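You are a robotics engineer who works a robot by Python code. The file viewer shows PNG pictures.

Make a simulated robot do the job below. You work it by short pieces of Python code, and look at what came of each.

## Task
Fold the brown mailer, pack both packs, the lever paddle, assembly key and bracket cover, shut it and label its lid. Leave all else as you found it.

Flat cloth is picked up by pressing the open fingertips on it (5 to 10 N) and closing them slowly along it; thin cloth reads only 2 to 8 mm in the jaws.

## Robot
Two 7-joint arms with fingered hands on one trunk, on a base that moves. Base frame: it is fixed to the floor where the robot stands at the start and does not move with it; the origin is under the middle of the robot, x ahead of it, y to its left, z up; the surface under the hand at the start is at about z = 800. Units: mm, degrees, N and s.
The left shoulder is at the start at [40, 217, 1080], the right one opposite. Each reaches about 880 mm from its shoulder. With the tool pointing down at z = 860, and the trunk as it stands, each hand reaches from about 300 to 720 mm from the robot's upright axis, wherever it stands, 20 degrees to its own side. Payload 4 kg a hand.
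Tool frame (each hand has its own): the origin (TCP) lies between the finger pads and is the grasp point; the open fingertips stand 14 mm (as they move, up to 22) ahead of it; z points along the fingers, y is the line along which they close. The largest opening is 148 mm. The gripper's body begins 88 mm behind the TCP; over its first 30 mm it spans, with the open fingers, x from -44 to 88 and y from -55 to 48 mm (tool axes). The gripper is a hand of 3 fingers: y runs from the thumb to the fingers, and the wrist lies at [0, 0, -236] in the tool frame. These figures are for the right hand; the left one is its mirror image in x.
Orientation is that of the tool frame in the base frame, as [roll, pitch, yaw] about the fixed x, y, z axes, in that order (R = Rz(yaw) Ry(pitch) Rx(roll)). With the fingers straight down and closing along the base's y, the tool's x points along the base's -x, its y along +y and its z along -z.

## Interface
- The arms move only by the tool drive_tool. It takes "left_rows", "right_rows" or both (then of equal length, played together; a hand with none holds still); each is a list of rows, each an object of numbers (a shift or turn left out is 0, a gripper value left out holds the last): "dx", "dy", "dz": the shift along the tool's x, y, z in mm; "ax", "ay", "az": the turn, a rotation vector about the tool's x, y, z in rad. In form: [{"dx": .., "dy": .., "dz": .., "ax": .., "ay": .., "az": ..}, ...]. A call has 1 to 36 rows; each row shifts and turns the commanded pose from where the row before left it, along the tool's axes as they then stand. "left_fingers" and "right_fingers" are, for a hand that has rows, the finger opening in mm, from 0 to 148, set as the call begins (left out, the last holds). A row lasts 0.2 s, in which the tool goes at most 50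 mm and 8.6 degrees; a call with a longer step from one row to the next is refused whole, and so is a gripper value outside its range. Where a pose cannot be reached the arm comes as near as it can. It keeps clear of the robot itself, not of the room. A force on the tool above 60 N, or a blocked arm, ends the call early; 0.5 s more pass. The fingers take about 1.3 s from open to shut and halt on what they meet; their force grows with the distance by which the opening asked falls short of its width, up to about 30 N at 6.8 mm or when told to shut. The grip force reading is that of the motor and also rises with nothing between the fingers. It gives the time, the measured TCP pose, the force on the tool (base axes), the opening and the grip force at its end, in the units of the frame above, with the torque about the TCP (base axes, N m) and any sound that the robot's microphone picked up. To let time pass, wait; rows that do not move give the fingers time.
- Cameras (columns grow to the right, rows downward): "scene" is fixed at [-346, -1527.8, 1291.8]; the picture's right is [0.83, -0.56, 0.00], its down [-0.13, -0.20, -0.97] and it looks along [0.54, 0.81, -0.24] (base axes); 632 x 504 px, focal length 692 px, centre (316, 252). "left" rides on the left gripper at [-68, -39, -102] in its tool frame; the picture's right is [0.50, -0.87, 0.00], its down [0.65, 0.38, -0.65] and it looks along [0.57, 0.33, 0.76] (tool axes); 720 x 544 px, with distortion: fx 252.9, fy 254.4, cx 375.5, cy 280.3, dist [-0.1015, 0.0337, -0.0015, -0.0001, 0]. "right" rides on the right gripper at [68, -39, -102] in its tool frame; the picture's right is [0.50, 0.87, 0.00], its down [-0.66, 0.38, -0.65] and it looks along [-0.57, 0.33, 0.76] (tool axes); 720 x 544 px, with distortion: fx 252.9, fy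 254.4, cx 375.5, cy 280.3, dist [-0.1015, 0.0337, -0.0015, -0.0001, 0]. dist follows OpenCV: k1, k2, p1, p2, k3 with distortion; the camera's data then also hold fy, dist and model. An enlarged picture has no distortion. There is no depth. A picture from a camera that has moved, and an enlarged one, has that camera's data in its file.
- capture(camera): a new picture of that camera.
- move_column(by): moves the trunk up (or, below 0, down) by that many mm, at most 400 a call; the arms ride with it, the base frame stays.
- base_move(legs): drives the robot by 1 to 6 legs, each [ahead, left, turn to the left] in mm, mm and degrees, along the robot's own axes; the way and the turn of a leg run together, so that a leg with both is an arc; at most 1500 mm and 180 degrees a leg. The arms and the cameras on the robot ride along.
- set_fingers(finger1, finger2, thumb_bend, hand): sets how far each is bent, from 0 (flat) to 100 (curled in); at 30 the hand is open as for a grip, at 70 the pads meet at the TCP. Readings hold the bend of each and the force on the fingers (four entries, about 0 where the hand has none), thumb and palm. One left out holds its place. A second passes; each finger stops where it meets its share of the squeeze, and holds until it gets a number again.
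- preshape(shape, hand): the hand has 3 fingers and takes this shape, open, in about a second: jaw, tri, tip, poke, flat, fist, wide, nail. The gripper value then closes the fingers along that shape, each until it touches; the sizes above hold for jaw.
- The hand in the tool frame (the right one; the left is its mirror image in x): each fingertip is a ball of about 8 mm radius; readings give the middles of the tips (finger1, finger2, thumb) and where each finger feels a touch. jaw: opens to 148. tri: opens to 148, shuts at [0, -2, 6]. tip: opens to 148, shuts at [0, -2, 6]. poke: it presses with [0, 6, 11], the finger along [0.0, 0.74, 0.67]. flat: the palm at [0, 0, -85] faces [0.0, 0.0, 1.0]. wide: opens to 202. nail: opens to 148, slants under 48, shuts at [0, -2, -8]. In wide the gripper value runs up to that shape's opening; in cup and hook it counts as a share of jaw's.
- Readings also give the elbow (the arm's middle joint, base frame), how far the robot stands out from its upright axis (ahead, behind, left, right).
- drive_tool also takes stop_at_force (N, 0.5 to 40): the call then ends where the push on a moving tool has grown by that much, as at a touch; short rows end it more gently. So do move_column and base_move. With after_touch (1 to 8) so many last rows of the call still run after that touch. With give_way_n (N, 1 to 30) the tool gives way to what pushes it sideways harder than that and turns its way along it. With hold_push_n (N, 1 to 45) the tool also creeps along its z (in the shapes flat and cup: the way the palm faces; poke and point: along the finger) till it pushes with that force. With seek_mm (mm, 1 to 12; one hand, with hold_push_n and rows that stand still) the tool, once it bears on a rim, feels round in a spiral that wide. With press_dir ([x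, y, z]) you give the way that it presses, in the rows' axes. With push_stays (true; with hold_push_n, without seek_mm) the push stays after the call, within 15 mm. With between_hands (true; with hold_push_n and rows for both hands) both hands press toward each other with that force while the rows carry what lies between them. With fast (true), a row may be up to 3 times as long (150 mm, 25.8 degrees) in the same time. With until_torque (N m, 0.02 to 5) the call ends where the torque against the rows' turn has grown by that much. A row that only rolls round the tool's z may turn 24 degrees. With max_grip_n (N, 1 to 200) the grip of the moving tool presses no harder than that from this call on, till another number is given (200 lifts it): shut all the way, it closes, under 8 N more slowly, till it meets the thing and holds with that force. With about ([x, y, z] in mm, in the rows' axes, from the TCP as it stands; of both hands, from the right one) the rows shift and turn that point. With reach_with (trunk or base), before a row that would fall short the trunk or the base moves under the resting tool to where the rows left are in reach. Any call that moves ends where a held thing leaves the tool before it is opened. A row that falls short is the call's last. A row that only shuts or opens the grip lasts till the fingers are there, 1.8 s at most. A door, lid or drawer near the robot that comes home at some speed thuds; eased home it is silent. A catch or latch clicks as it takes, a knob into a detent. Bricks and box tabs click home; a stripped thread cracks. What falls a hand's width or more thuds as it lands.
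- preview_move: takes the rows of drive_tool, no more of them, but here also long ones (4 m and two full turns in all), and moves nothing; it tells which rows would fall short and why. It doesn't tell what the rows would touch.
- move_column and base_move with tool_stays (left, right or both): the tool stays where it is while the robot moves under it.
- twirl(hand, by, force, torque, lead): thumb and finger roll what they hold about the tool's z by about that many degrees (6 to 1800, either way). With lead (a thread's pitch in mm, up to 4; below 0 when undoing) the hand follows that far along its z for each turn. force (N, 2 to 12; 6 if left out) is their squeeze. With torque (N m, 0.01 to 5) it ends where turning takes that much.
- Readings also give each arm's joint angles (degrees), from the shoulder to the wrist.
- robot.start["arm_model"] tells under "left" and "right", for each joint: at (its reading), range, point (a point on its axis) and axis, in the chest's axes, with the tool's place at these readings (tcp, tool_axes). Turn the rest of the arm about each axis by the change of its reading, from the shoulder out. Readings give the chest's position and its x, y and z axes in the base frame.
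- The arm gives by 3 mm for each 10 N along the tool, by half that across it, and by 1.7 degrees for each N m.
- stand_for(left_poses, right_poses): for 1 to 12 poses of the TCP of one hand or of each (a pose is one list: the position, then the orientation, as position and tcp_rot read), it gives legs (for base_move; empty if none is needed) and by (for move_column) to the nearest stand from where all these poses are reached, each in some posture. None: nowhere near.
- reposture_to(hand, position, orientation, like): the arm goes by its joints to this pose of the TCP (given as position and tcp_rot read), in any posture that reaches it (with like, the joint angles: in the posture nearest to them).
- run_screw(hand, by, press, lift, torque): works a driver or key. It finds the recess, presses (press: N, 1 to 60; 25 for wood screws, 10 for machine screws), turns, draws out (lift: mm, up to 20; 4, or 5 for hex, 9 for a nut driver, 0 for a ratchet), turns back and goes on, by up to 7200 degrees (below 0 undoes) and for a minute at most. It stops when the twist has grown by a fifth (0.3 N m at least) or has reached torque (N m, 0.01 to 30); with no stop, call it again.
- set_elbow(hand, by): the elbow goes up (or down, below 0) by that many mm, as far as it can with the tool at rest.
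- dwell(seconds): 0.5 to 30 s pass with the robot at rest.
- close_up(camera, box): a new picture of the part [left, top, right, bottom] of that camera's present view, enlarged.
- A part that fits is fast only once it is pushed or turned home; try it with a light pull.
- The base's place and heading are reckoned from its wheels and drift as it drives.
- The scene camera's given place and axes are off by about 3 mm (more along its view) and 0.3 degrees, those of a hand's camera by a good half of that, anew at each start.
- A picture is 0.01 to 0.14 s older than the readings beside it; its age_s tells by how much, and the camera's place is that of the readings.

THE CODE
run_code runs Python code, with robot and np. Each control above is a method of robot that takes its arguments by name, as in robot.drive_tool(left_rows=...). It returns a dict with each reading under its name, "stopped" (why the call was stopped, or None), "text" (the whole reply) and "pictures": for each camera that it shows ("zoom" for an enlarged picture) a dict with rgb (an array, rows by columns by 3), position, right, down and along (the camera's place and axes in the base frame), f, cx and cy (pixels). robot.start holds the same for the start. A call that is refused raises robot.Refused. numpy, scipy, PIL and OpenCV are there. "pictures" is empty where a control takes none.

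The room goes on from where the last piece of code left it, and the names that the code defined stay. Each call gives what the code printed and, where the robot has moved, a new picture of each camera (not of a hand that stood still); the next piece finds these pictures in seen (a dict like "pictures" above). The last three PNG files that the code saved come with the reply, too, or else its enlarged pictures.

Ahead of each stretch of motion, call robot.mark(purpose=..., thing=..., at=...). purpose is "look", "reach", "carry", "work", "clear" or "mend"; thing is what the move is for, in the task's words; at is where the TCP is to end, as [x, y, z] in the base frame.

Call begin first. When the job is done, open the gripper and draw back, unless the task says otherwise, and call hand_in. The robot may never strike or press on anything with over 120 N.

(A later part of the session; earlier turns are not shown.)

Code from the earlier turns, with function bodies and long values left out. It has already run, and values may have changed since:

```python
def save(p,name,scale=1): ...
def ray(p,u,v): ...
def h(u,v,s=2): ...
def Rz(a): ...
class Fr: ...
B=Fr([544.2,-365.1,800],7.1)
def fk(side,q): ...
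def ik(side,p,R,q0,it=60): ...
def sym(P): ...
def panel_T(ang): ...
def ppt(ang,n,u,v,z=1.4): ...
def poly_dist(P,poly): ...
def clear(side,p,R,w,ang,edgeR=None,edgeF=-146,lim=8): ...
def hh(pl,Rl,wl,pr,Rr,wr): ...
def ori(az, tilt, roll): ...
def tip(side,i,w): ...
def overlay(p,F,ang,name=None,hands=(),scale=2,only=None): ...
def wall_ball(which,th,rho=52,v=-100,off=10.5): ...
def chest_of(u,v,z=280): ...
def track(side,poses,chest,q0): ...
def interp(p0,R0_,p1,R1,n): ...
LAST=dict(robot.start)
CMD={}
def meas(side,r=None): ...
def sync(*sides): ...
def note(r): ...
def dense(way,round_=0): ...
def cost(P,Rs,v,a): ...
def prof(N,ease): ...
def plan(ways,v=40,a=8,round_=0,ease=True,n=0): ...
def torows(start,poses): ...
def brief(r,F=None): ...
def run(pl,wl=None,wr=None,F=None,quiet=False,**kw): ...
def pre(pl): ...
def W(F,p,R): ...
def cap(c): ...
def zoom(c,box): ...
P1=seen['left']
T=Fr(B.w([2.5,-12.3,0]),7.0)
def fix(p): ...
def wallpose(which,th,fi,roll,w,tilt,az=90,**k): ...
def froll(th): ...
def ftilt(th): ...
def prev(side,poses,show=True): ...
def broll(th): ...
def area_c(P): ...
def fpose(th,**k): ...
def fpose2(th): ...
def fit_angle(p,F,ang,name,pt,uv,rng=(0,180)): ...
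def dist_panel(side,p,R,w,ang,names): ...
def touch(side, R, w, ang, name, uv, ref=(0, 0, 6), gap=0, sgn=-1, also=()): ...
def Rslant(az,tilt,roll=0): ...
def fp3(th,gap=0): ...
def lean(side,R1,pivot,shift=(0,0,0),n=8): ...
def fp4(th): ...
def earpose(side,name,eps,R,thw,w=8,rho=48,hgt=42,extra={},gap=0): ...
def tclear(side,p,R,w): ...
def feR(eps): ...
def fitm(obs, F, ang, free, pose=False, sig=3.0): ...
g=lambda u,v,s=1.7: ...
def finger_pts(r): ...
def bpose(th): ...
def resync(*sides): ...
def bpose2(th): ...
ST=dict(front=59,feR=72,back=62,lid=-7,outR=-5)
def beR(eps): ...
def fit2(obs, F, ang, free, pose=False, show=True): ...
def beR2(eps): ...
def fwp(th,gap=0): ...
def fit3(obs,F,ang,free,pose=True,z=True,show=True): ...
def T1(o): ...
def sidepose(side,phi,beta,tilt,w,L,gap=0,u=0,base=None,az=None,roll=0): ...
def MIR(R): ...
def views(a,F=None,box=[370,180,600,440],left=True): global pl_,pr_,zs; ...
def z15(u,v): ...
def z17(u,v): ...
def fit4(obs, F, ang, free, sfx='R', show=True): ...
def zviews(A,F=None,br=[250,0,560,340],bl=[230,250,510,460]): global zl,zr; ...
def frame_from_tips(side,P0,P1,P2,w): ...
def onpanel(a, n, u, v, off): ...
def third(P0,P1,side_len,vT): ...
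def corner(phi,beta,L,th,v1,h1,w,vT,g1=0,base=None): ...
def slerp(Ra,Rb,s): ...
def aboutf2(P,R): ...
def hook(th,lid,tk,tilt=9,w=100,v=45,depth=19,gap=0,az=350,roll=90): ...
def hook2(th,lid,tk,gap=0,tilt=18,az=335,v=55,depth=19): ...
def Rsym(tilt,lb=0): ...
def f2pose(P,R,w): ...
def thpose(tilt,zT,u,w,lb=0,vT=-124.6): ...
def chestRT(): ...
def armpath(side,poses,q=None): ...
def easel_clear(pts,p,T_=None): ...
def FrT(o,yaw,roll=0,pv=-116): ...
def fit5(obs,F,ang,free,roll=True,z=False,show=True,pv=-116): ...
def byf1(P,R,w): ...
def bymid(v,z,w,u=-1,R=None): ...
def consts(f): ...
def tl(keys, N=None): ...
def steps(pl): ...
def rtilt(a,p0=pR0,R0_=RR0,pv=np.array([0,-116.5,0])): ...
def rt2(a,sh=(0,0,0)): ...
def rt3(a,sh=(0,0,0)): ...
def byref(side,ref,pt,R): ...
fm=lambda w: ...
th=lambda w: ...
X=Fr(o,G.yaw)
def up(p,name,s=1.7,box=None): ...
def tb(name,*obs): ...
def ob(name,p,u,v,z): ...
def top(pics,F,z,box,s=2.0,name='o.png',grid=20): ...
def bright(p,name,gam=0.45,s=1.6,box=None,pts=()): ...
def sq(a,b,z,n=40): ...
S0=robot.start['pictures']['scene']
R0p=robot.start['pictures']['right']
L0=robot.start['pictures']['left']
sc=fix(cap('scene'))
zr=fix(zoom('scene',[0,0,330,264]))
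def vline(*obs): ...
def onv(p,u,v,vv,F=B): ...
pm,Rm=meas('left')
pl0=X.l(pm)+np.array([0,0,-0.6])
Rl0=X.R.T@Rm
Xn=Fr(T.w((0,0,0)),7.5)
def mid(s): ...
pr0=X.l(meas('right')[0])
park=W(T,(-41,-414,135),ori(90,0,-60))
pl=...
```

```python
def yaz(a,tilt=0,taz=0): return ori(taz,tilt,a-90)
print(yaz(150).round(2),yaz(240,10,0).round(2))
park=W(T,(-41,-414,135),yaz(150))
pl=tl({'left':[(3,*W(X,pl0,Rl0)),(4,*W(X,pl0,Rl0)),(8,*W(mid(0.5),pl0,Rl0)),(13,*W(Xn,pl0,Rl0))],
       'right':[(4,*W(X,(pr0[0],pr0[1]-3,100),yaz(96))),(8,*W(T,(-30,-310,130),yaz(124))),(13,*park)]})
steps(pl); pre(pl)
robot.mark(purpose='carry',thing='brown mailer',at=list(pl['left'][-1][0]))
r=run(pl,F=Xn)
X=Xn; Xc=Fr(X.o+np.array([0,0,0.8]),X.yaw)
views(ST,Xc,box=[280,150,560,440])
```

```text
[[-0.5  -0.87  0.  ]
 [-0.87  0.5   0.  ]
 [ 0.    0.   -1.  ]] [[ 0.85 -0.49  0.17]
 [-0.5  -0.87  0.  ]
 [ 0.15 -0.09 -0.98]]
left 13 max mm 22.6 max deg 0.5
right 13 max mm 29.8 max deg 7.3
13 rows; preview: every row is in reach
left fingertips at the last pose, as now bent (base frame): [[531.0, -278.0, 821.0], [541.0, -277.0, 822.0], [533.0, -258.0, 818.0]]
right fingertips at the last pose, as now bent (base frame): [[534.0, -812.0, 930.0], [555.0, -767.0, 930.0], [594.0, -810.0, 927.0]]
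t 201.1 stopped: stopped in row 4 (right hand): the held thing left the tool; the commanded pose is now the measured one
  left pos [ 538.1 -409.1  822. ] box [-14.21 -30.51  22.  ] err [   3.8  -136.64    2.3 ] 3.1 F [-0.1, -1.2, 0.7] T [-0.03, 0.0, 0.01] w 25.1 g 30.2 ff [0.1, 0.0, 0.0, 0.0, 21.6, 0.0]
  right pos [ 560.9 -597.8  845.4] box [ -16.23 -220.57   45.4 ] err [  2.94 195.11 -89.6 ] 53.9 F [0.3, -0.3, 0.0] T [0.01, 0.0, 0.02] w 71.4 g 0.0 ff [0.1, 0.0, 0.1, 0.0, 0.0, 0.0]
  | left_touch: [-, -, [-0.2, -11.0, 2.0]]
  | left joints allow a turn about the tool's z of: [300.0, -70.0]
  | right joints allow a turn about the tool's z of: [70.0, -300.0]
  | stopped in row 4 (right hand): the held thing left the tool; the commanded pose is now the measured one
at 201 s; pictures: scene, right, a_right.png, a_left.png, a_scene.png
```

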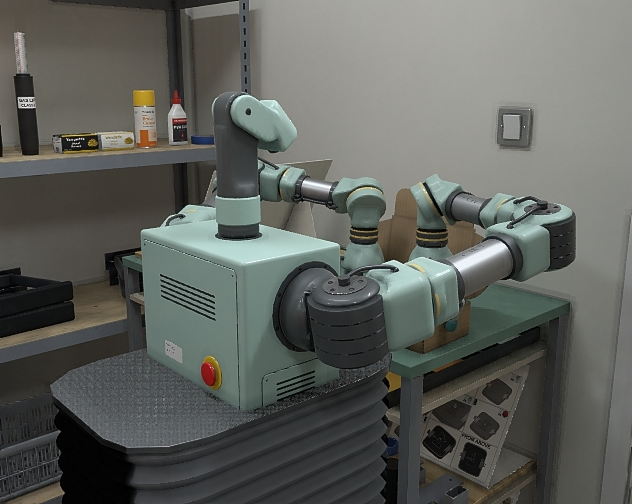

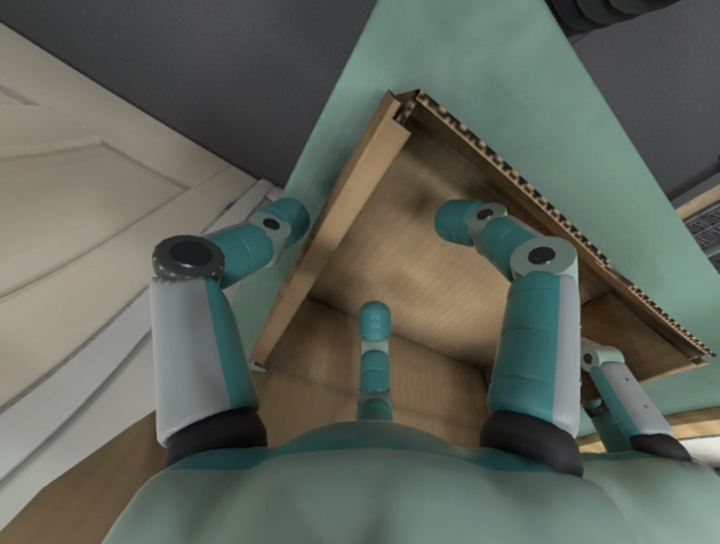

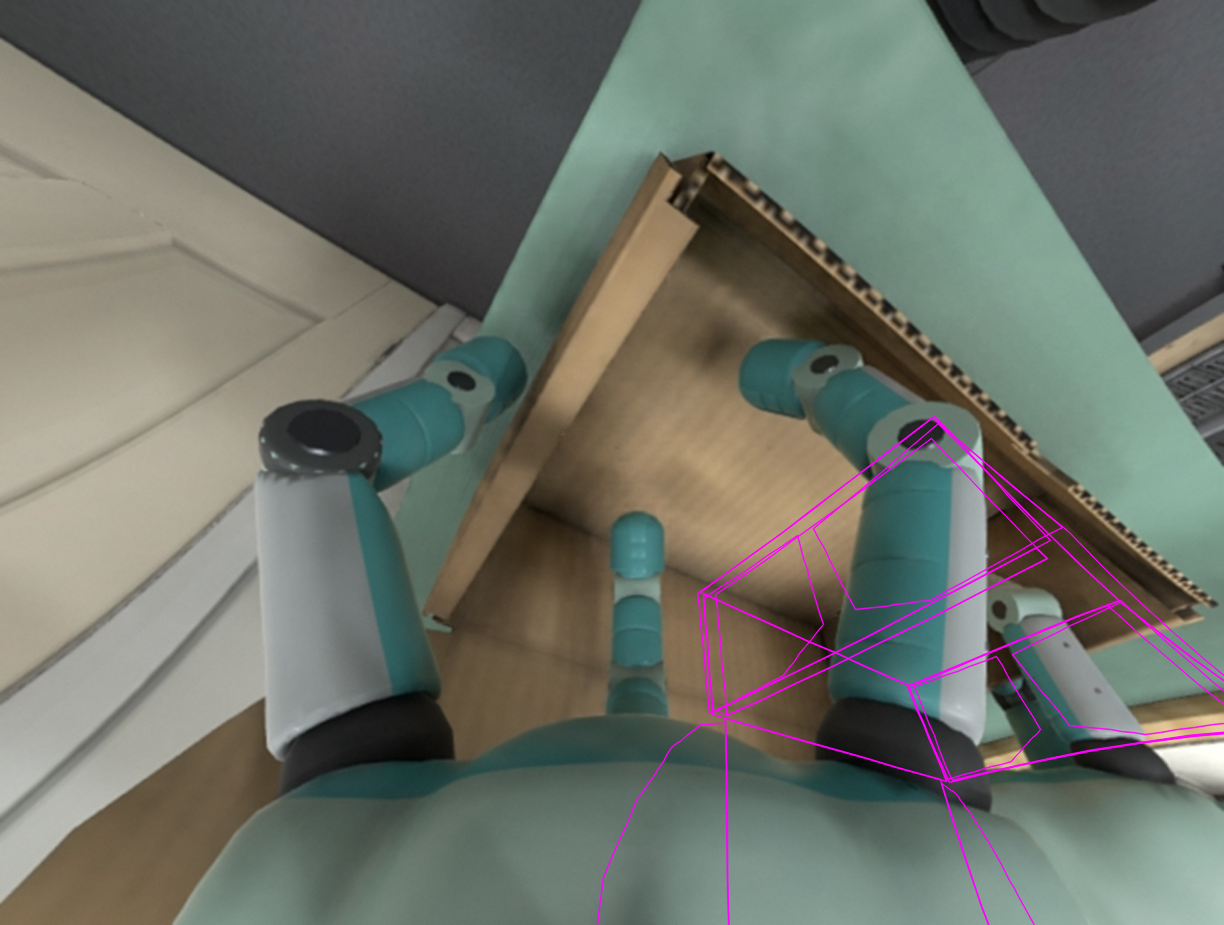

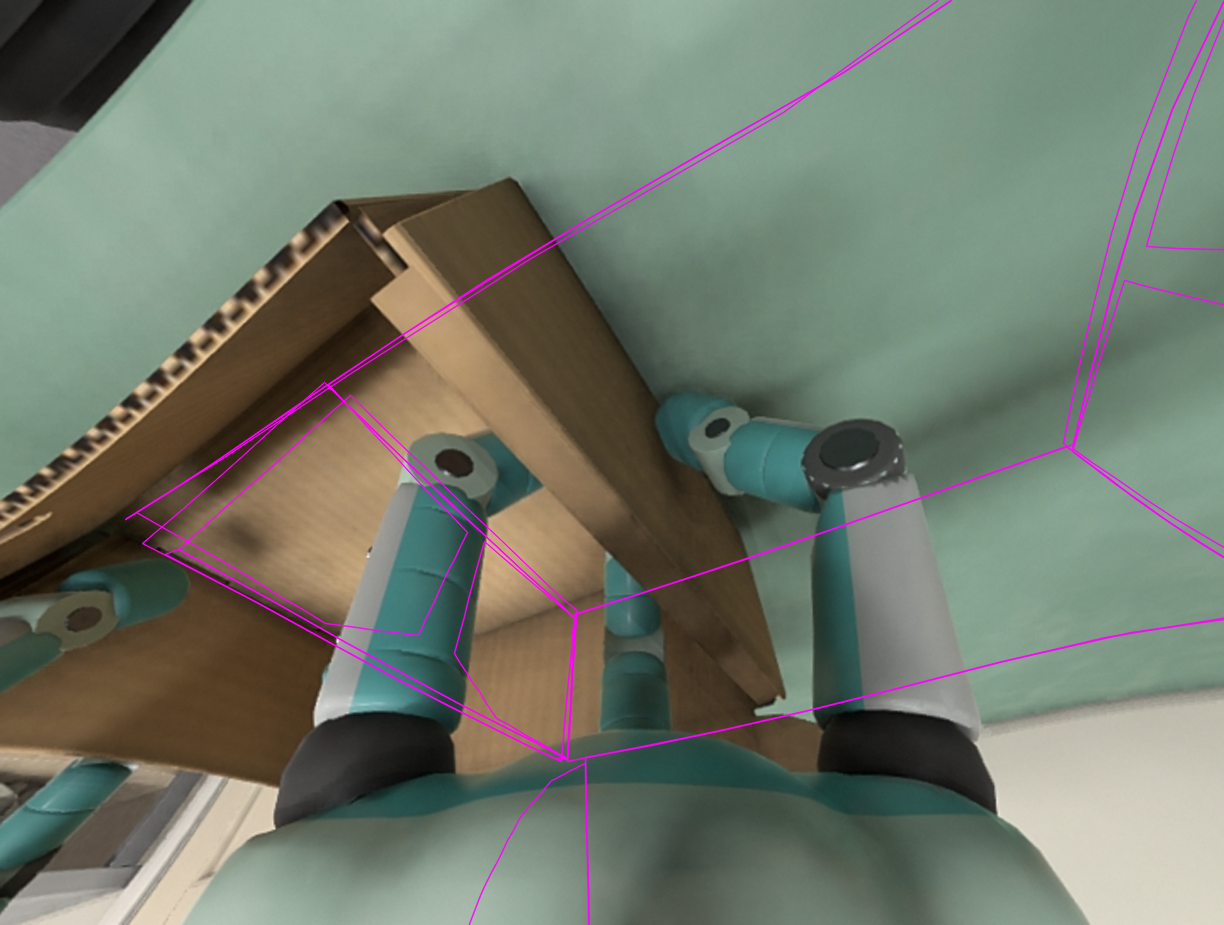

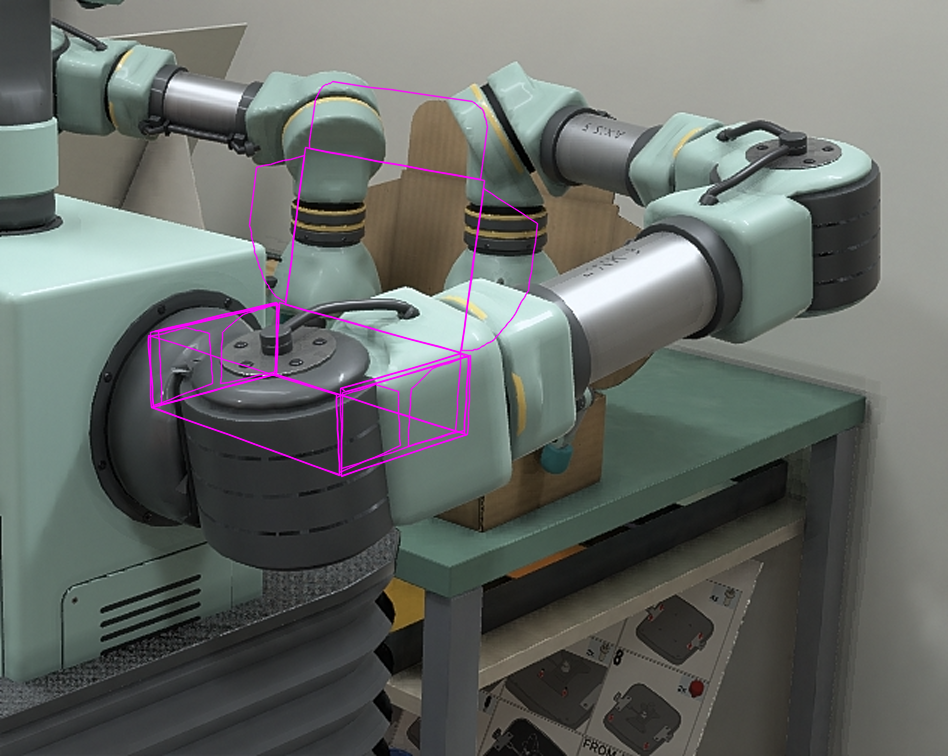

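```python
for s in ('left','right'): print(s,T.l(CMD[s][0]).round(1),T.l(meas(s)[0]).round(1))
Xo=Fr(T.w((-9.5,-135.6,0)),10.8)
pcl=W(Xo,pl0,Rl0); print(T.l(pcl[0]).round(1))
sync('right'); CMD['left']=pcl
def mid(s): return Fr(Xo.o+(Xn.o-Xo.o)*s,Xo.yaw+(Xn.yaw-Xo.yaw)*s)
pl=tl({'left':[(2,*W(Xo,pl0,Rl0)),(3,*W(Xo,pl0,Rl0)),(7,*W(mid(0.5),pl0,Rl0)),(12,*W(Xn,pl0,Rl0))],
       'right':[(3,*W(Xo,(pr0[0],pr0[1]-3,104),yaz(98))),(7,*W(T,(-30,-310,130),yaz(125))),(12,*park)]})
steps(pl)
robot.mark(purpose='carry',thing='brown mailer',at=list(pl['left'][-1][0]))
r=run(pl,F=Xn)
views(ST,Xc,box=[280,150,560,440])
```

```text
left [-13.9 -30.6  22. ] [-13.9 -30.6  22. ]
right [ -14.3 -220.7   45.4] [ -14.3 -220.7   45.4]
[-16.6 -30.4  19.7]
left 12 max mm 22.6 max deg 0.5
right 12 max mm 28.9 max deg 6.8
t 204.8 stopped: None
  left pos [ 534.7 -271.6  822. ] box [  0.37 106.26  22.  ] err [0.4  0.86 2.3 ] 0.2 F [-0.3, 0.5, 1.1] T [-0.05, -0.02, 0.0] w 22.5 g 29.3 ff [0.0, 0.1, 0.0, 0.0, 24.0, 0.0]
  right pos [ 555.  -794.   936.1] box [ -47.69 -414.32  136.1 ] err [-2.96 -1.09  1.1 ] 0.3 F [0.1, -0.6, -0.6] T [0.0, 0.01, 0.0] w 68.8 g 0.1 ff [0.1, 0.0, 0.0, 0.0, 0.1, 0.0]
  | left_touch: [-, -, [-0.6, -9.1, 4.2]]
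  | left joints allow a turn about the tool's z of: [280.0, -70.0]
  | right joints allow a turn about the tool's z of: [140.0, -230.0]
at 205 s; pictures: scene, right, left, a_right.png, a_left.png, a_scene.png
```

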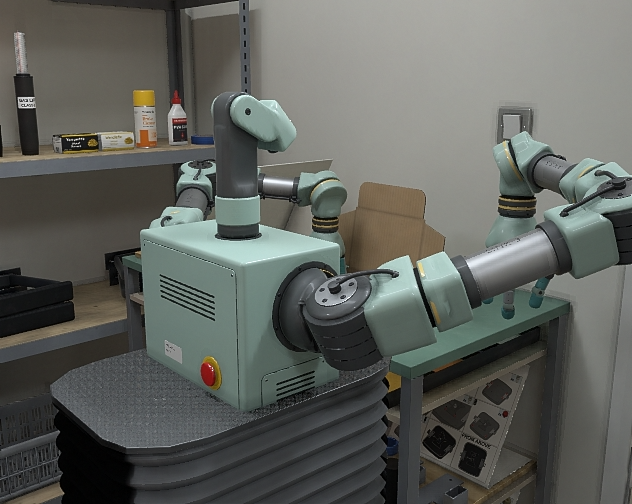

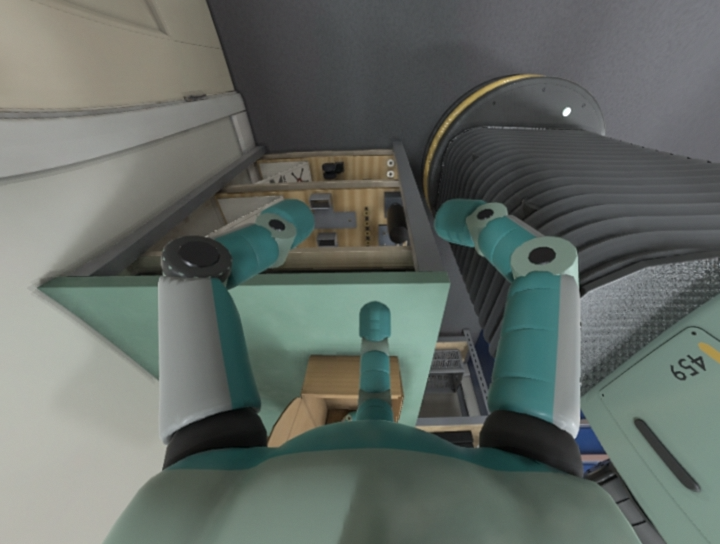

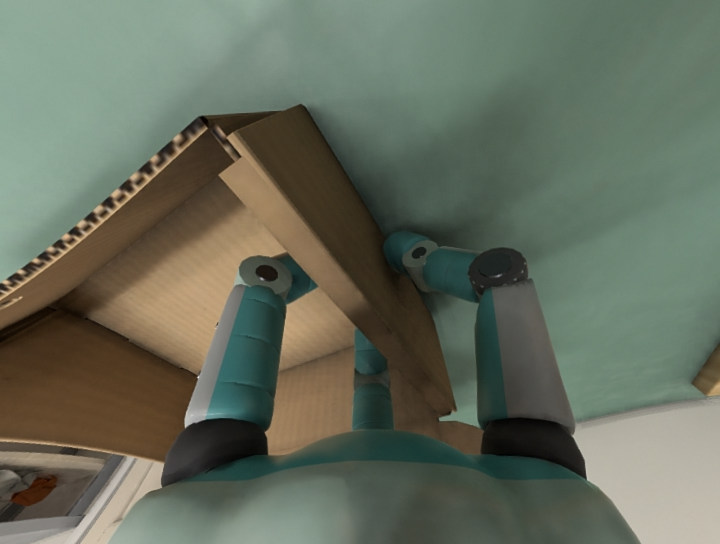

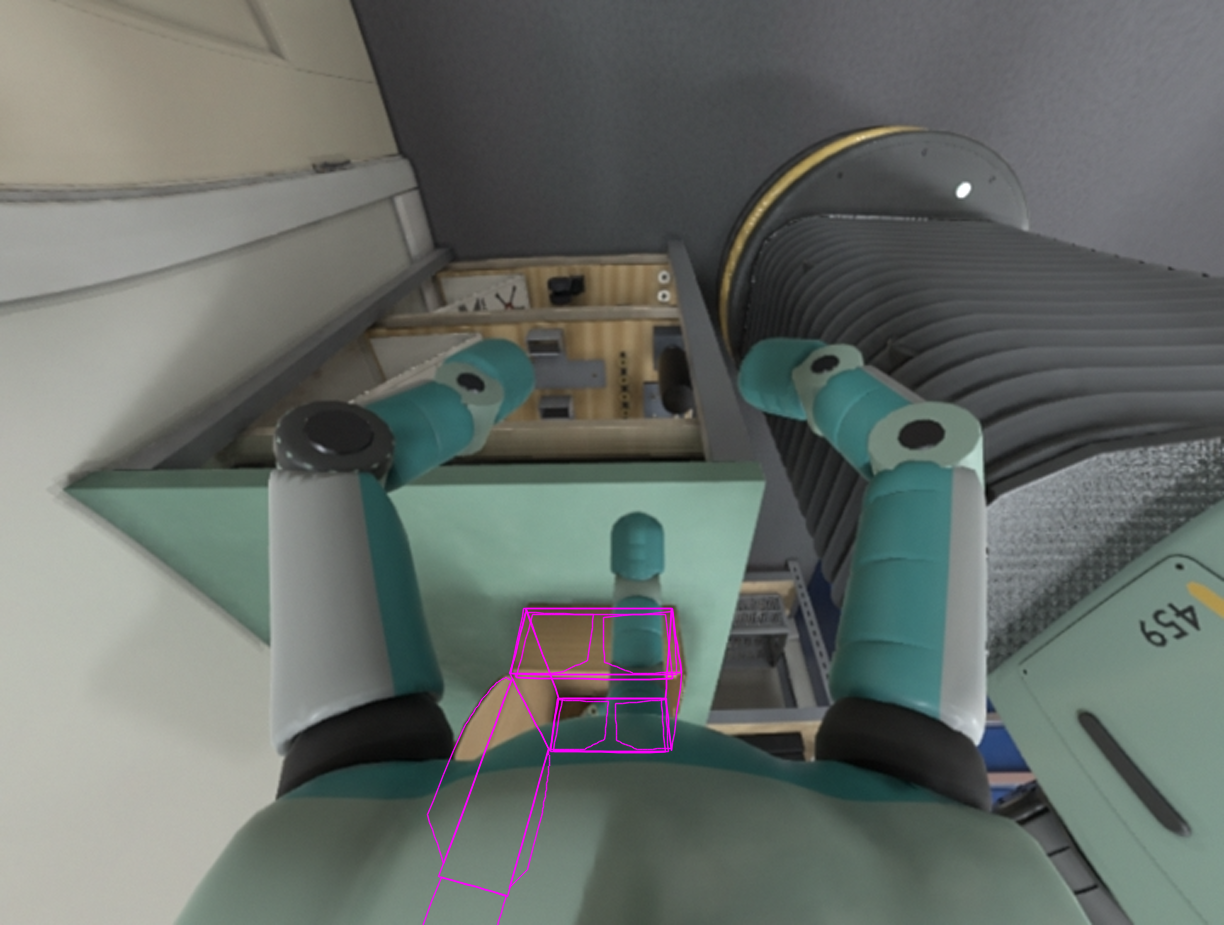

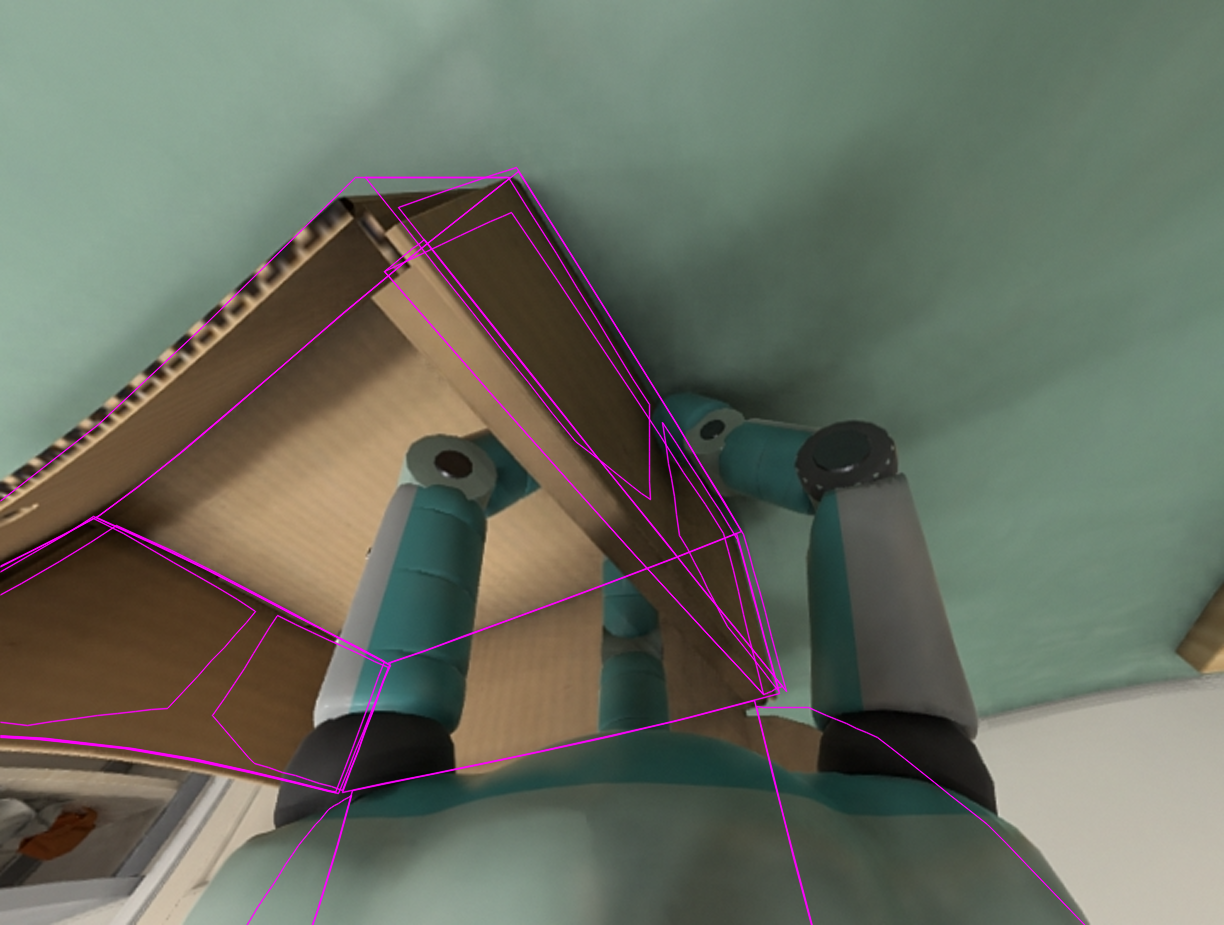

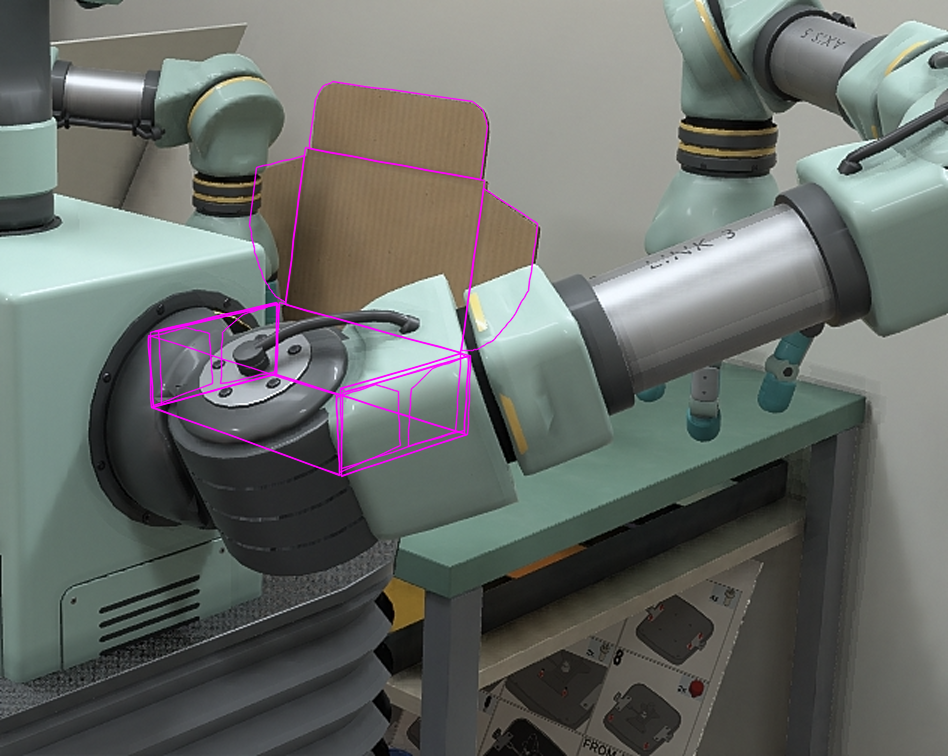

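```python
pl=tl({'left':[(2,*W(X,(0,104,24),yaz(270))),(5,*W(X,(-2,102,90),yaz(266))),(8,*W(T,(-5,115,135),yaz(250)))]}); steps(pl)
robot.mark(purpose='clear',thing='brown mailer',at=list(pl['left'][-1][0]))
r=run(pl,wl=62,F=X)
pl_=cap('left'); overlay(pl_,Xc,ST,'a_left.png',scale=1.7)
```

```text
left 8 max mm 27.0 max deg 7.5
t 206.7 stopped: None
  left pos [ 528.3 -261.3  937.3] box [ -4.63 117.3  137.3 ] err [-0.92  2.16  2.3 ] 0.4 F [-0.2, -0.6, 0.3] T [0.02, -0.03, 0.03] w 61.8 g 0.1 ff [0.1, 0.0, 0.0, 0.0, 0.0, 0.0]
  right pos [ 555.  -793.9  936.2] box [ -47.68 -414.22  136.2 ] err [-2.96 -0.99  1.2 ] 0.3 F [0.0, -0.2, -0.6] T [0.02, 0.01, 0.0] w 68.8 g 0.0 ff [0.2, 0.0, 0.0, 0.0, 0.0, 0.0]
  | left joints allow a turn about the tool's z of: [240.0, -130.0]
at 207 s; pictures: scene, left, a_left.png
```

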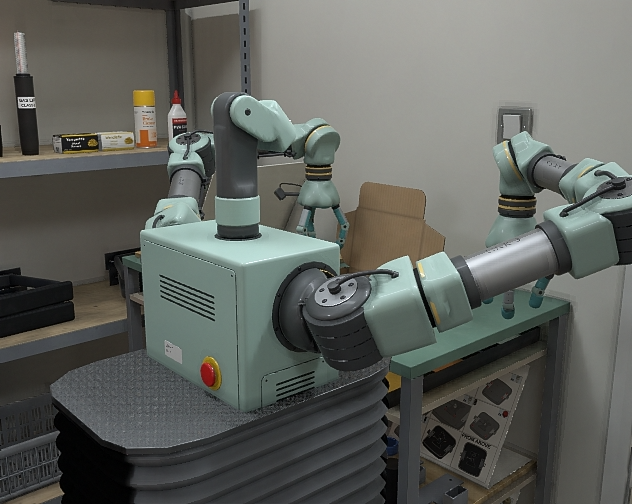

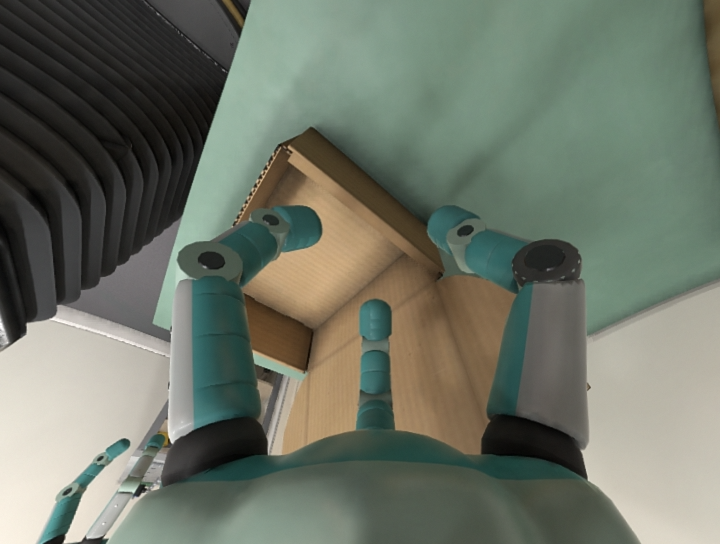

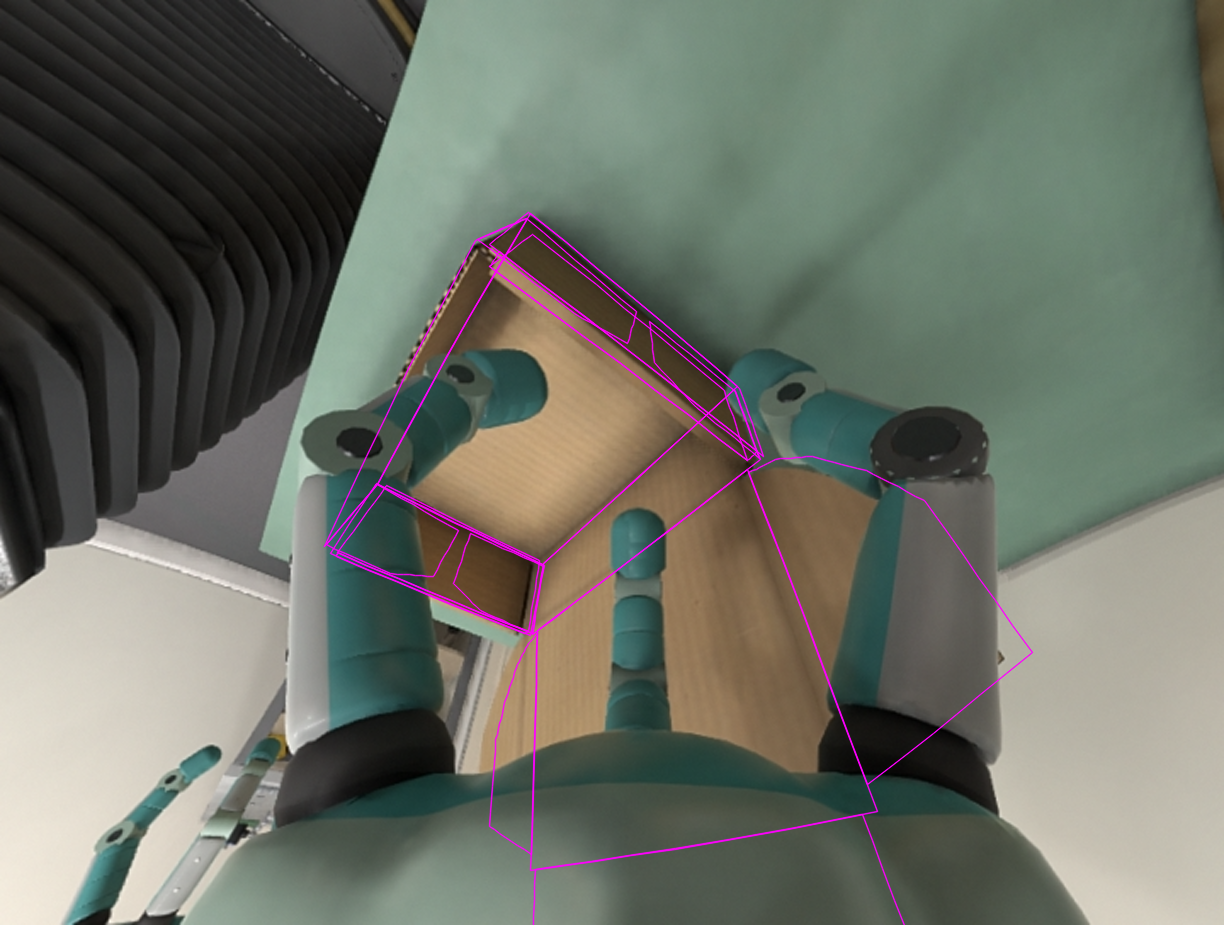

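```python
obs=[(pl_,'outL',(-75,115,0),g(529,215)),(pl_,'front',(-141,112.5,1.4),g(479,244)),(pl_,'outL',(76,183,0),g(759,459)),(pl_,'floor',(72.6,-107,2.8),g(533,562))]
A,G=fit5(obs,Xc,dict(ST),['front'],roll=False,z=False)
# easel as a dense cloud (face, both ends), rack front plane
EAS=np.array([(u,590+(u+77)*0.04-(z-15)*0.56,z) for u in np.linspace(-77,335,28) for z in np.linspace(15,277,18)]+[(u,v,z) for u in(55,270) for z in np.linspace(15,200,10) for v in np.linspace(397+(z-15)*0.5,590-(z-15)*0.56,5)])
Rc0,pc0=chestRT()
def sim(side,base,zc,poses,q=None,w=None,step=1):
    Rc_=T.R@Rz(base[2]); pc_=T.w((base[0],base[1],zc-800))+Rc_@np.array([3,0,0])
    q=np.array(LAST[side+'_joint angles'],float) if q is None else q; rows=[]
    for p,R in poses:
        o=ik(side,Rc_.T@(p-pc_),Rc_.T@R,q); q=np.array(o[0] if isinstance(o,tuple) else o); f=fk(side,q)
        pts=np.array([pc_+Rc_@x for x in f[2]]); err=np.linalg.norm(pc_+Rc_@f[0]-p); P=np.array([T.l(x) for x in pts])
        seg=np.vstack([np.linspace(P[1],P[3],12),np.linspace(P[3],P[5],10),np.linspace(P[5],T.l(p-100*R[:,2]),6)])
        rad=np.r_[np.linspace(55,62,12),np.linspace(62,45,5),np.linspace(45,55,5),np.linspace(55,48,6)]
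        ec=(np.linalg.norm(seg[:,None]-EAS[None],axis=2).min(1)-rad).min()
        rows.append((T.l(p).round(0),round(err),q.round(0),P[3].round(0),round(ec),round(845-(seg[:,1]+rad).max())))
    for x in rows[::step]+[rows[-1]]*(step>1): print(x[0],'err',x[1],x[2],'elbow',x[3],'easel',x[4],'rack',x[5])
    print('  min easel',min(x[4] for x in rows),'min rack',min(x[5] for x in rows),'max err',max(x[1] for x in rows))
    return q
def chain(*ws,n=6):
    out=[ws[0]]
    for a,b in zip(ws[:-1],ws[1:]): out+=interp(*a,*b,n)
    return out
def carry(base,dz,side='left'):
    p,R=meas(side); b=np.array(LAST['robot x, y, heading']); M=T.R@Rz(base[2])@Rz(-b[2])
    return T.w((base[0],base[1],-800))+M@(p-np.array([b[0],b[1],0]))+np.array([0,0,dz]),M@R
C1=(-458,20,-10)
q=sim('left',C1,1170,chain(carry(C1,172),W(T,(197,355,130),yaz(240)),W(T,(197,363,27),yaz(240)),W(T,(190,350,130),yaz(240)),W(T,(20,260,130),yaz(240)),W(T,(-10,120,130),yaz(240)),W(T,(-4,-47,110),yaz(240)),W(T,(-4,-47,17),yaz(240))),step=6)
```

```text
{'front': 86.0} [-2.9 -3.  -1.7] T [-2.8 -3.1  0.8] 5.8 res [ 0.6 -2.  -0.4  0.6 -0.8  1.5  1.7 -0.9]
[ 66. 266. 309.] err 0 [ 127.   52. -115.   95. -105.  116.   71.] elbow [-135.  456.  512.] easel 175 rack 327
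[197. 355. 130.] err 0 [ 100.   45. -115.   57. -103.   95.   50.] elbow [-72. 416. 409.] easel 49 rack 367
[197. 363.  27.] err 0 [  87.   44. -112.   52. -100.   84.   52.] elbow [-65. 407. 349.] easel 18 rack 376
[190. 350. 130.] err 0 [ 101.   47. -115.   61. -103.   95.   53.] elbow [-76. 422. 411.] easel 53 rack 361
[ 20. 260. 130.] err 0 [ 107.   60. -114.  115. -114.   93.   95.] elbow [-132.  488.  421.] easel 80 rack 295
[-10. 120. 130.] err 0 [ 102.   41. -107.  118. -114.   92.  118.] elbow [-59. 389. 424.] easel 95 rack 394
[ -4. -47. 110.] err 0 [  96.   14. -103.   99. -113.   92.  126.] elbow [-18. 226. 404.] easel 188 rack 557
[ -4. -47.  17.] err 0 [  86.   13. -108.   95. -120.   85.  129.] elbow [-18. 218. 341.] easel 174 rack 564
[ -4. -47.  17.] err 0 [  86.   13. -108.   95. -120.   85.  129.] elbow [-18. 218. 341.] easel 174 rack 564
  min easel 18 min rack 295 max err 0
at 207 s; pictures: none, as the robot has not moved
```

```python
C1=(-455,-30,-15)
q=sim('left',C1,1170,chain(carry(C1,172),W(T,(190,345,130),yaz(240)),W(T,(197,363,27),yaz(240,2,90)),W(T,(185,335,130),yaz(240)),W(T,(20,250,130),yaz(240)),W(T,(-10,120,130),yaz(240)),W(T,(-4,-47,110),yaz(240)),W(T,(-4,-47,17),yaz(240)),W(T,(-4,-47,110),yaz(240)),W(T,(-10,250,320),yaz(224))),step=6)
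for K in [(-450,205,-25)]:
  hi=335
  b=[W(T,(-10,40,130),yaz(210)),W(T,(-10,57,17),yaz(210)),W(T,(-10,60,130),yaz(210)),W(T,(-20,260,hi),yaz(210))]
  over=W(T,(-20,470,hi),yaz(210))
  print('yellow');q=sim('left',K,1170,chain(over,W(T,(-17,740,200),yaz(199)),W(T,(-17,773,27),yaz(199,4,90)),W(T,(-17,740,200),yaz(199)),over,b[3],*b),q=q,step=6)
  print('cover');q=sim('left',K,1170,chain(over,W(T,(-83,660,200),yaz(240)),W(T,(-83,680,30),yaz(240)),W(T,(-83,660,200),yaz(240)),over),q=q,step=6)
  print('key');q=sim('left',K,1170,chain(over,W(T,(200,620,200),yaz(210)),W(T,(251,634,27),yaz(210,5,0)),W(T,(200,620,200),yaz(210)),over,b[3],W(T,(22,-30,130),yaz(210,5,0)),W(T,(22,-30,55),yaz(210,5,0))),q=q,step=6)
```

```text
[ 89. 169. 309.] err 0 [ 127.   52. -115.   95. -105.  116.   71.] elbow [-96. 377. 512.] easel 181 rack 406
[190. 345. 130.] err 0 [ 104.   58. -119.   64. -104.   95.   49.] elbow [-80. 399. 411.] easel 58 rack 384
[197. 363.  27.] err 0 [  89.   55. -116.   55. -100.   82.   50.] elbow [-65. 382. 356.] easel 38 rack 401
[185. 335. 130.] err 0 [ 105.   58. -119.   67. -105.   94.   52.] elbow [-82. 401. 413.] easel 68 rack 382
[ 20. 250. 130.] err 0 [ 112.   73. -119.  118. -117.   97.   88.] elbow [-152.  466.  409.] easel 76 rack 317
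[-10. 120. 130.] err 0 [ 106.   55. -112.  126. -115.   93.  115.] elbow [-72. 386. 424.] easel 96 rack 397
[ -4. -47. 110.] err 0 [  98.   28. -106.  111. -114.   91.  130.] elbow [ -3. 225. 411.] easel 197 rack 558
[ -4. -47.  17.] err 0 [  88.   27. -110.  107. -122.   83.  133.] elbow [  0. 215. 350.] easel 180 rack 568
[ -4. -47. 110.] err 0 [  98.   28. -106.  111. -114.   91.  130.] elbow [ -3. 225. 412.] easel 197 rack 558
[-10. 250. 320.] err 0 [ 143.   69. -120.  114. -111.  128.   56.] elbow [-177.  463.  486.] easel 169 rack 320
[-10. 250. 320.] err 0 [ 143.   69. -120.  114. -111.  128.   56.] elbow [-177.  463.  486.] easel 169 rack 320
  min easel 38 min rack 317 max err 0
yellow
[-20. 470. 335.] err 0 [ 162.   81. -126.  122. -125.  152.   35.] elbow [-135.  690.  444.] easel 112 rack 93
[-17. 740. 200.] err 0 [ 109.  113.  -87.   97. -154.  146.  -32.] elbow [-277.  746.  334.] easel 195 rack 37
[-17. 773.  27.] err 0 [ 132.  122. -122.   92. -155.  119.  -22.] elbow [-294.  726.  242.] easel 158 rack 31
[-17. 740. 200.] err 0 [ 109.  113.  -87.   97. -154.  146.  -32.] elbow [-277.  746.  334.] easel 195 rack 37
[-20. 470. 335.] err 0 [ -18.   99.   54.  122. -125.  152.   35.] elbow [-135.  690.  443.] easel 112 rack 93
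[-20. 260. 335.] err 0 [-50. 130.  79. 119. -98. 117.  84.] elbow [-32. 536. 531.] easel 144 rack 247
[-10.  40. 130.] err 133 [-65. 146.  64. 105. -99.  77. 114.] elbow [ 18. 426. 495.] easel 117 rack 357
[-10.  57.  17.] err 181 [ -65.  146.   51.  108. -104.   59.  127.] elbow [ 20. 428. 489.] easel 114 rack 355
[-10.  60. 130.] err 113 [-65. 146.  63. 107. -99.  77. 114.] elbow [ 18. 426. 494.] easel 117 rack 357
[-20. 260. 335.] err 0 [ -53.  130.   82.  119. -100.  119.   83.] elbow [-26. 535. 523.] easel 139 rack 248
[-20. 260. 335.] err 0 [ -53.  130.   82.  119. -100.  119.   83.] elbow [-26. 535. 523.] easel 139 rack 248
  min easel 104 min rack 31 max err 181
cover
[-20. 470. 335.] err 0 [ -27.   98.   64.  122. -130.  157.   32.] elbow [-130.  689.  436.] easel 112 rack 94
[-83. 660. 200.] err 0 [  96.  121.  -79.  122. -134.  134.   37.] elbow [-335.  751.  358.] easel 152 rack 32
[-83. 680.  30.] err 0 [ 113.  127. -117.  117. -140.  107.   44.] elbow [-356.  739.  281.] easel 87 rack 44
[-83. 660. 200.] err 0 [  96.  121.  -79.  122. -134.  134.   37.] elbow [-336.  751.  358.] easel 152 rack 32
[-20. 470. 335.] err 0 [ -15.   99.   51.  122. -124.  150.   36.] elbow [-137.  691.  446.] easel 112 rack 92
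[-20. 470. 335.] err 0 [ -15.   99.   51.  122. -124.  150.   36.] elbow [-137.  691.  446.] easel 112 rack 92
  min easel 87 min rack 32 max err 0
key
[-20. 470. 335.] err 0 [ -15.   99.   51.  122. -124.  150.   36.] elbow [-137.  691.  446.] easel 112 rack 92
[200. 620. 200.] err 0 [ -49.  108.   42.   64. -110.  106.    8.] elbow [-78. 648. 439.] easel 108 rack 135
[251. 634.  27.] err 80 [-65. 127.   0.  47. -30.  57.  -4.] elbow [-10. 560. 438.] easel 34 rack 159
[200. 620. 200.] err 0 [-39. 132. -17.  64. -45.  74.  -0.] elbow [-53. 565. 540.] easel 108 rack 170
[-20. 470. 335.] err 0 [  9. 146. -17. 122. -61.  76.  39.] elbow [-254.  586.  670.] easel 112 rack 197
[-20. 260. 335.] err 0 [-20. 146.  32. 119. -65.  80.  78.] elbow [-127.  503.  656.] easel 196 rack 280
[ 22. -30. 130.] err 210 [ -65.  146.   66.   96. -102.   79.  114.] elbow [ 18. 425. 496.] easel 118 rack 358
[ 22. -30.  55.] err 244 [ -65.  146.   58.   98. -104.   68.  123.] elbow [ 19. 427. 492.] easel 116 rack 356
[ 22. -30.  55.] err 244 [ -65.  146.   58.   98. -104.   68.  123.] elbow [ 19. 427. 492.] easel 116 rack 356
  min easel 34 min rack 87 max err 244
at 207 s; pictures: none, as the robot has not moved
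```

```python
q0=np.array([143,69,-120,114,-111,128,56.])
K1=(-452,185,2); K2=(-452,215,-24); hi=335
over=W(T,(10,470,hi),yaz(220)); b3=W(T,(-10,260,hi),yaz(225))
print('yellow');q=sim('left',K1,1170,chain(over,W(T,(-17,740,200),yaz(199)),W(T,(-17,773,27),yaz(199,4,90)),W(T,(-17,740,200),yaz(199)),over,b3,W(T,(-10,57,130),yaz(210)),W(T,(-10,57,17),yaz(210)),W(T,(-10,57,130),yaz(210)),b3),q=q0,step=6)
print('cover');q=sim('left',K1,1170,chain(over,W(T,(-83,660,200),yaz(240)),W(T,(-83,680,30),yaz(240)),W(T,(-83,660,200),yaz(240)),over,b3,W(T,(30,18,130),yaz(240)),W(T,(30,18,36),yaz(240)),W(T,(30,18,130),yaz(240)),b3),q=q,step=6)
print('key');q=sim('left',K2,1170,chain(W(T,(90,330,hi),yaz(210)),W(T,(130,470,hi),yaz(210)),W(T,(220,620,200),yaz(210)),W(T,(251,634,27),yaz(210,5,0)),W(T,(220,620,200),yaz(210,3,0)),W(T,(130,470,hi),yaz(210)),W(T,(30,250,hi),yaz(210)),W(T,(15,-10,130),yaz(210,5,0)),W(T,(22,-30,55),yaz(210,5,0))),q=q,step=6)
```

```text
yellow
[ 10. 470. 335.] err 0 [ 129.   44. -113.   96. -100.  114.   47.] elbow [-206.  645.  541.] easel 112 rack 138
[-17. 740. 200.] err 0 [ 126.   69. -130.   81. -110.  104.   -8.] elbow [-296.  738.  446.] easel 220 rack 45
[-17. 773.  27.] err 0 [  99.   67. -128.   75. -103.   75.    2.] elbow [-269.  735.  381.] easel 158 rack 31
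[-17. 740. 200.] err 0 [ 126.   69. -130.   81. -110.  104.   -8.] elbow [-296.  738.  446.] easel 220 rack 45
[ 10. 470. 335.] err 0 [ 130.   44. -114.   96. -100.  114.   47.] elbow [-206.  645.  542.] easel 112 rack 138
[-10. 260. 335.] err 0 [ 123.   21. -100.   96.  -94.  108.   81.] elbow [-128.  513.  560.] easel 196 rack 270
[-10.  57. 130.] err 0 [ 100.  -10. -105.   79. -103.   91.   87.] elbow [-68. 324. 426.] easel 123 rack 388
[-10.  57.  17.] err 0 [  88.  -12. -111.   75. -110.   82.   90.] elbow [-67. 313. 348.] easel 83 rack 388
[-10.  57. 130.] err 0 [ 100.  -10. -105.   79. -103.   90.   87.] elbow [-68. 323. 427.] easel 123 rack 388
[-10. 260. 335.] err 0 [ 123.   21. -101.   96.  -93.  108.   81.] elbow [-129.  513.  561.] easel 196 rack 270
[-10. 260. 335.] err 0 [ 123.   21. -101.   96.  -93.  108.   81.] elbow [-129.  513.  561.] easel 196 rack 270
  min easel 83 min rack 31 max err 0
cover
[ 10. 470. 335.] err 0 [ 130.   44. -114.   96. -100.  114.   47.] elbow [-206.  645.  542.] easel 112 rack 138
[-83. 660. 200.] err 0 [ 131.   77. -127.  108. -117.  111.   50.] elbow [-345.  757.  425.] easel 152 rack 26
[-83. 680.  30.] err 0 [ 106.   76. -130.  103. -114.   77.   62.] elbow [-325.  756.  383.] easel 87 rack 27
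[-83. 660. 200.] err 0 [ 131.   77. -127.  108. -117.  111.   50.] elbow [-345.  756.  426.] easel 152 rack 27
[ 10. 470. 335.] err 0 [ 130.   44. -115.   96.  -99.  113.   47.] elbow [-207.  644.  545.] easel 112 rack 139
[-10. 260. 335.] err 0 [ 124.   20. -101.   96.  -93.  107.   81.] elbow [-130.  512.  563.] easel 196 rack 271
[ 30.  18. 130.] err 0 [  98.  -19. -106.   58. -101.   94.  104.] elbow [-83. 270. 412.] easel 147 rack 388
[30. 18. 36.] err 0 [  87.  -20. -110.   54. -105.   87.  106.] elbow [-84. 262. 348.] easel 125 rack 388
[ 30.  18. 130.] err 0 [  98.  -19. -106.   58. -101.   94.  104.] elbow [-83. 269. 412.] easel 147 rack 388
[-10. 260. 335.] err 0 [ 125.   20. -103.   96.  -91.  105.   81.] elbow [-133.  511.  569.] easel 196 rack 272
[-10. 260. 335.] err 0 [ 125.   20. -103.   96.  -91.  105.   81.] elbow [-133.  511.  569.] easel 196 rack 272
  min easel 87 min rack 24 max err 0
key
[ 90. 330. 335.] err 0 [ 135.   52. -119.   99. -101.  115.   56.] elbow [-51. 569. 537.] easel 150 rack 214
[130. 470. 335.] err 0 [ 145.   63. -132.   88. -111.  124.   30.] elbow [-89. 634. 513.] easel 111 rack 149
[220. 620. 200.] err 0 [ 123.   66. -134.   56. -105.  104.    6.] elbow [-59. 633. 444.] easel 107 rack 150
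[251. 634.  27.] err 0 [  91.   63. -125.   45.  -85.   73.   10.] elbow [-31. 609. 358.] easel 34 rack 156
[220. 620. 200.] err 0 [ 125.   69. -133.   61. -107.  101.   10.] elbow [-70. 646. 441.] easel 107 rack 137
[130. 470. 335.] err 0 [ 145.   63. -132.   88. -111.  124.   30.] elbow [-89. 634. 513.] easel 111 rack 149
[ 30. 250. 335.] err 0 [ 132.   44. -112.  107.  -95.  110.   76.] elbow [-36. 521. 553.] easel 155 rack 262
[ 15. -10. 130.] err 0 [ 102.    6. -110.   84. -106.   88.  104.] elbow [  3. 259. 439.] easel 134 rack 393
[ 22. -30.  55.] err 0 [  94.    2. -113.   76. -109.   82.  104.] elbow [ -2. 233. 384.] easel 126 rack 393
[ 22. -30.  55.] err 0 [  94.    2. -113.   76. -109.   82.  104.] elbow [ -2. 233. 384.] easel 126 rack 393
  min easel 34 min rack 129 max err 0
at 207 s; pictures: none, as the robot has not moved
```

```python
def baseT():
    b=LAST['robot x, y, heading']; p=T.l(np.array([b[0],b[1],800.])); return p[0],p[1],b[2]-T.yaw
def leg(tgt):
    u,v,hd=baseT(); d=Rz(-hd)@np.array([tgt[0]-u,tgt[1]-v,0]); th=np.radians(tgt[2]-hd)
    if abs(th)<1e-3: return [float(d[0]),float(d[1]),0.]
    M=np.array([[np.sin(th),-(1-np.cos(th))],[1-np.cos(th),np.sin(th)]])/th
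    a=np.linalg.solve(M,d[:2]); return [float(a[0]),float(a[1]),float(np.degrees(th))]
def ride(fn):
    # run a trunk/base move and carry the commanded poses along
    b0=np.array(LAST['robot x, y, heading']); r=fn(); note(r); sync('left','right'); print(r['stopped'],np.round(baseT(),1),r['chest position'],[l for l in r['text'].split('\n') if 'heard' in l or 'bump' in l]); return r
print(np.round(baseT(),1),leg(C1))
robot.mark(purpose='reach',thing='lever paddle',at=list(carry(C1,172)[0]))
r=ride(lambda:robot.move_column(by=172))
r=ride(lambda:robot.base_move(legs=[leg(C1)]))
for s in('left','right'): print(T.l(meas(s)[0]).round(1),T.l(np.array(LAST[s+'_elbow'])).round())
pl_=cap('left'); pr_=cap('right'); overlay(pl_,G,A,'a_left.png',scale=1.7); overlay(pr_,G,A,'a_right.png',scale=1.7)
```

```text
[-480.5 -214.4   -0.2] [0.9014582979014426, 186.71466840955003, -14.800000000000002]
None [-480.5 -214.4   -0.2] [102.0, -649.1, 1164.9] []
None [-452.3  -27.3  -14.7] [104.8, -461.1, 1164.4] []
[ 90.2 173.2 307.7] [-100.  381.  513.]
[ -81.6 -331.5  305.6] [-278. -529.  498.]
at 212 s; pictures: scene, right, left, a_left.png, a_right.png
```

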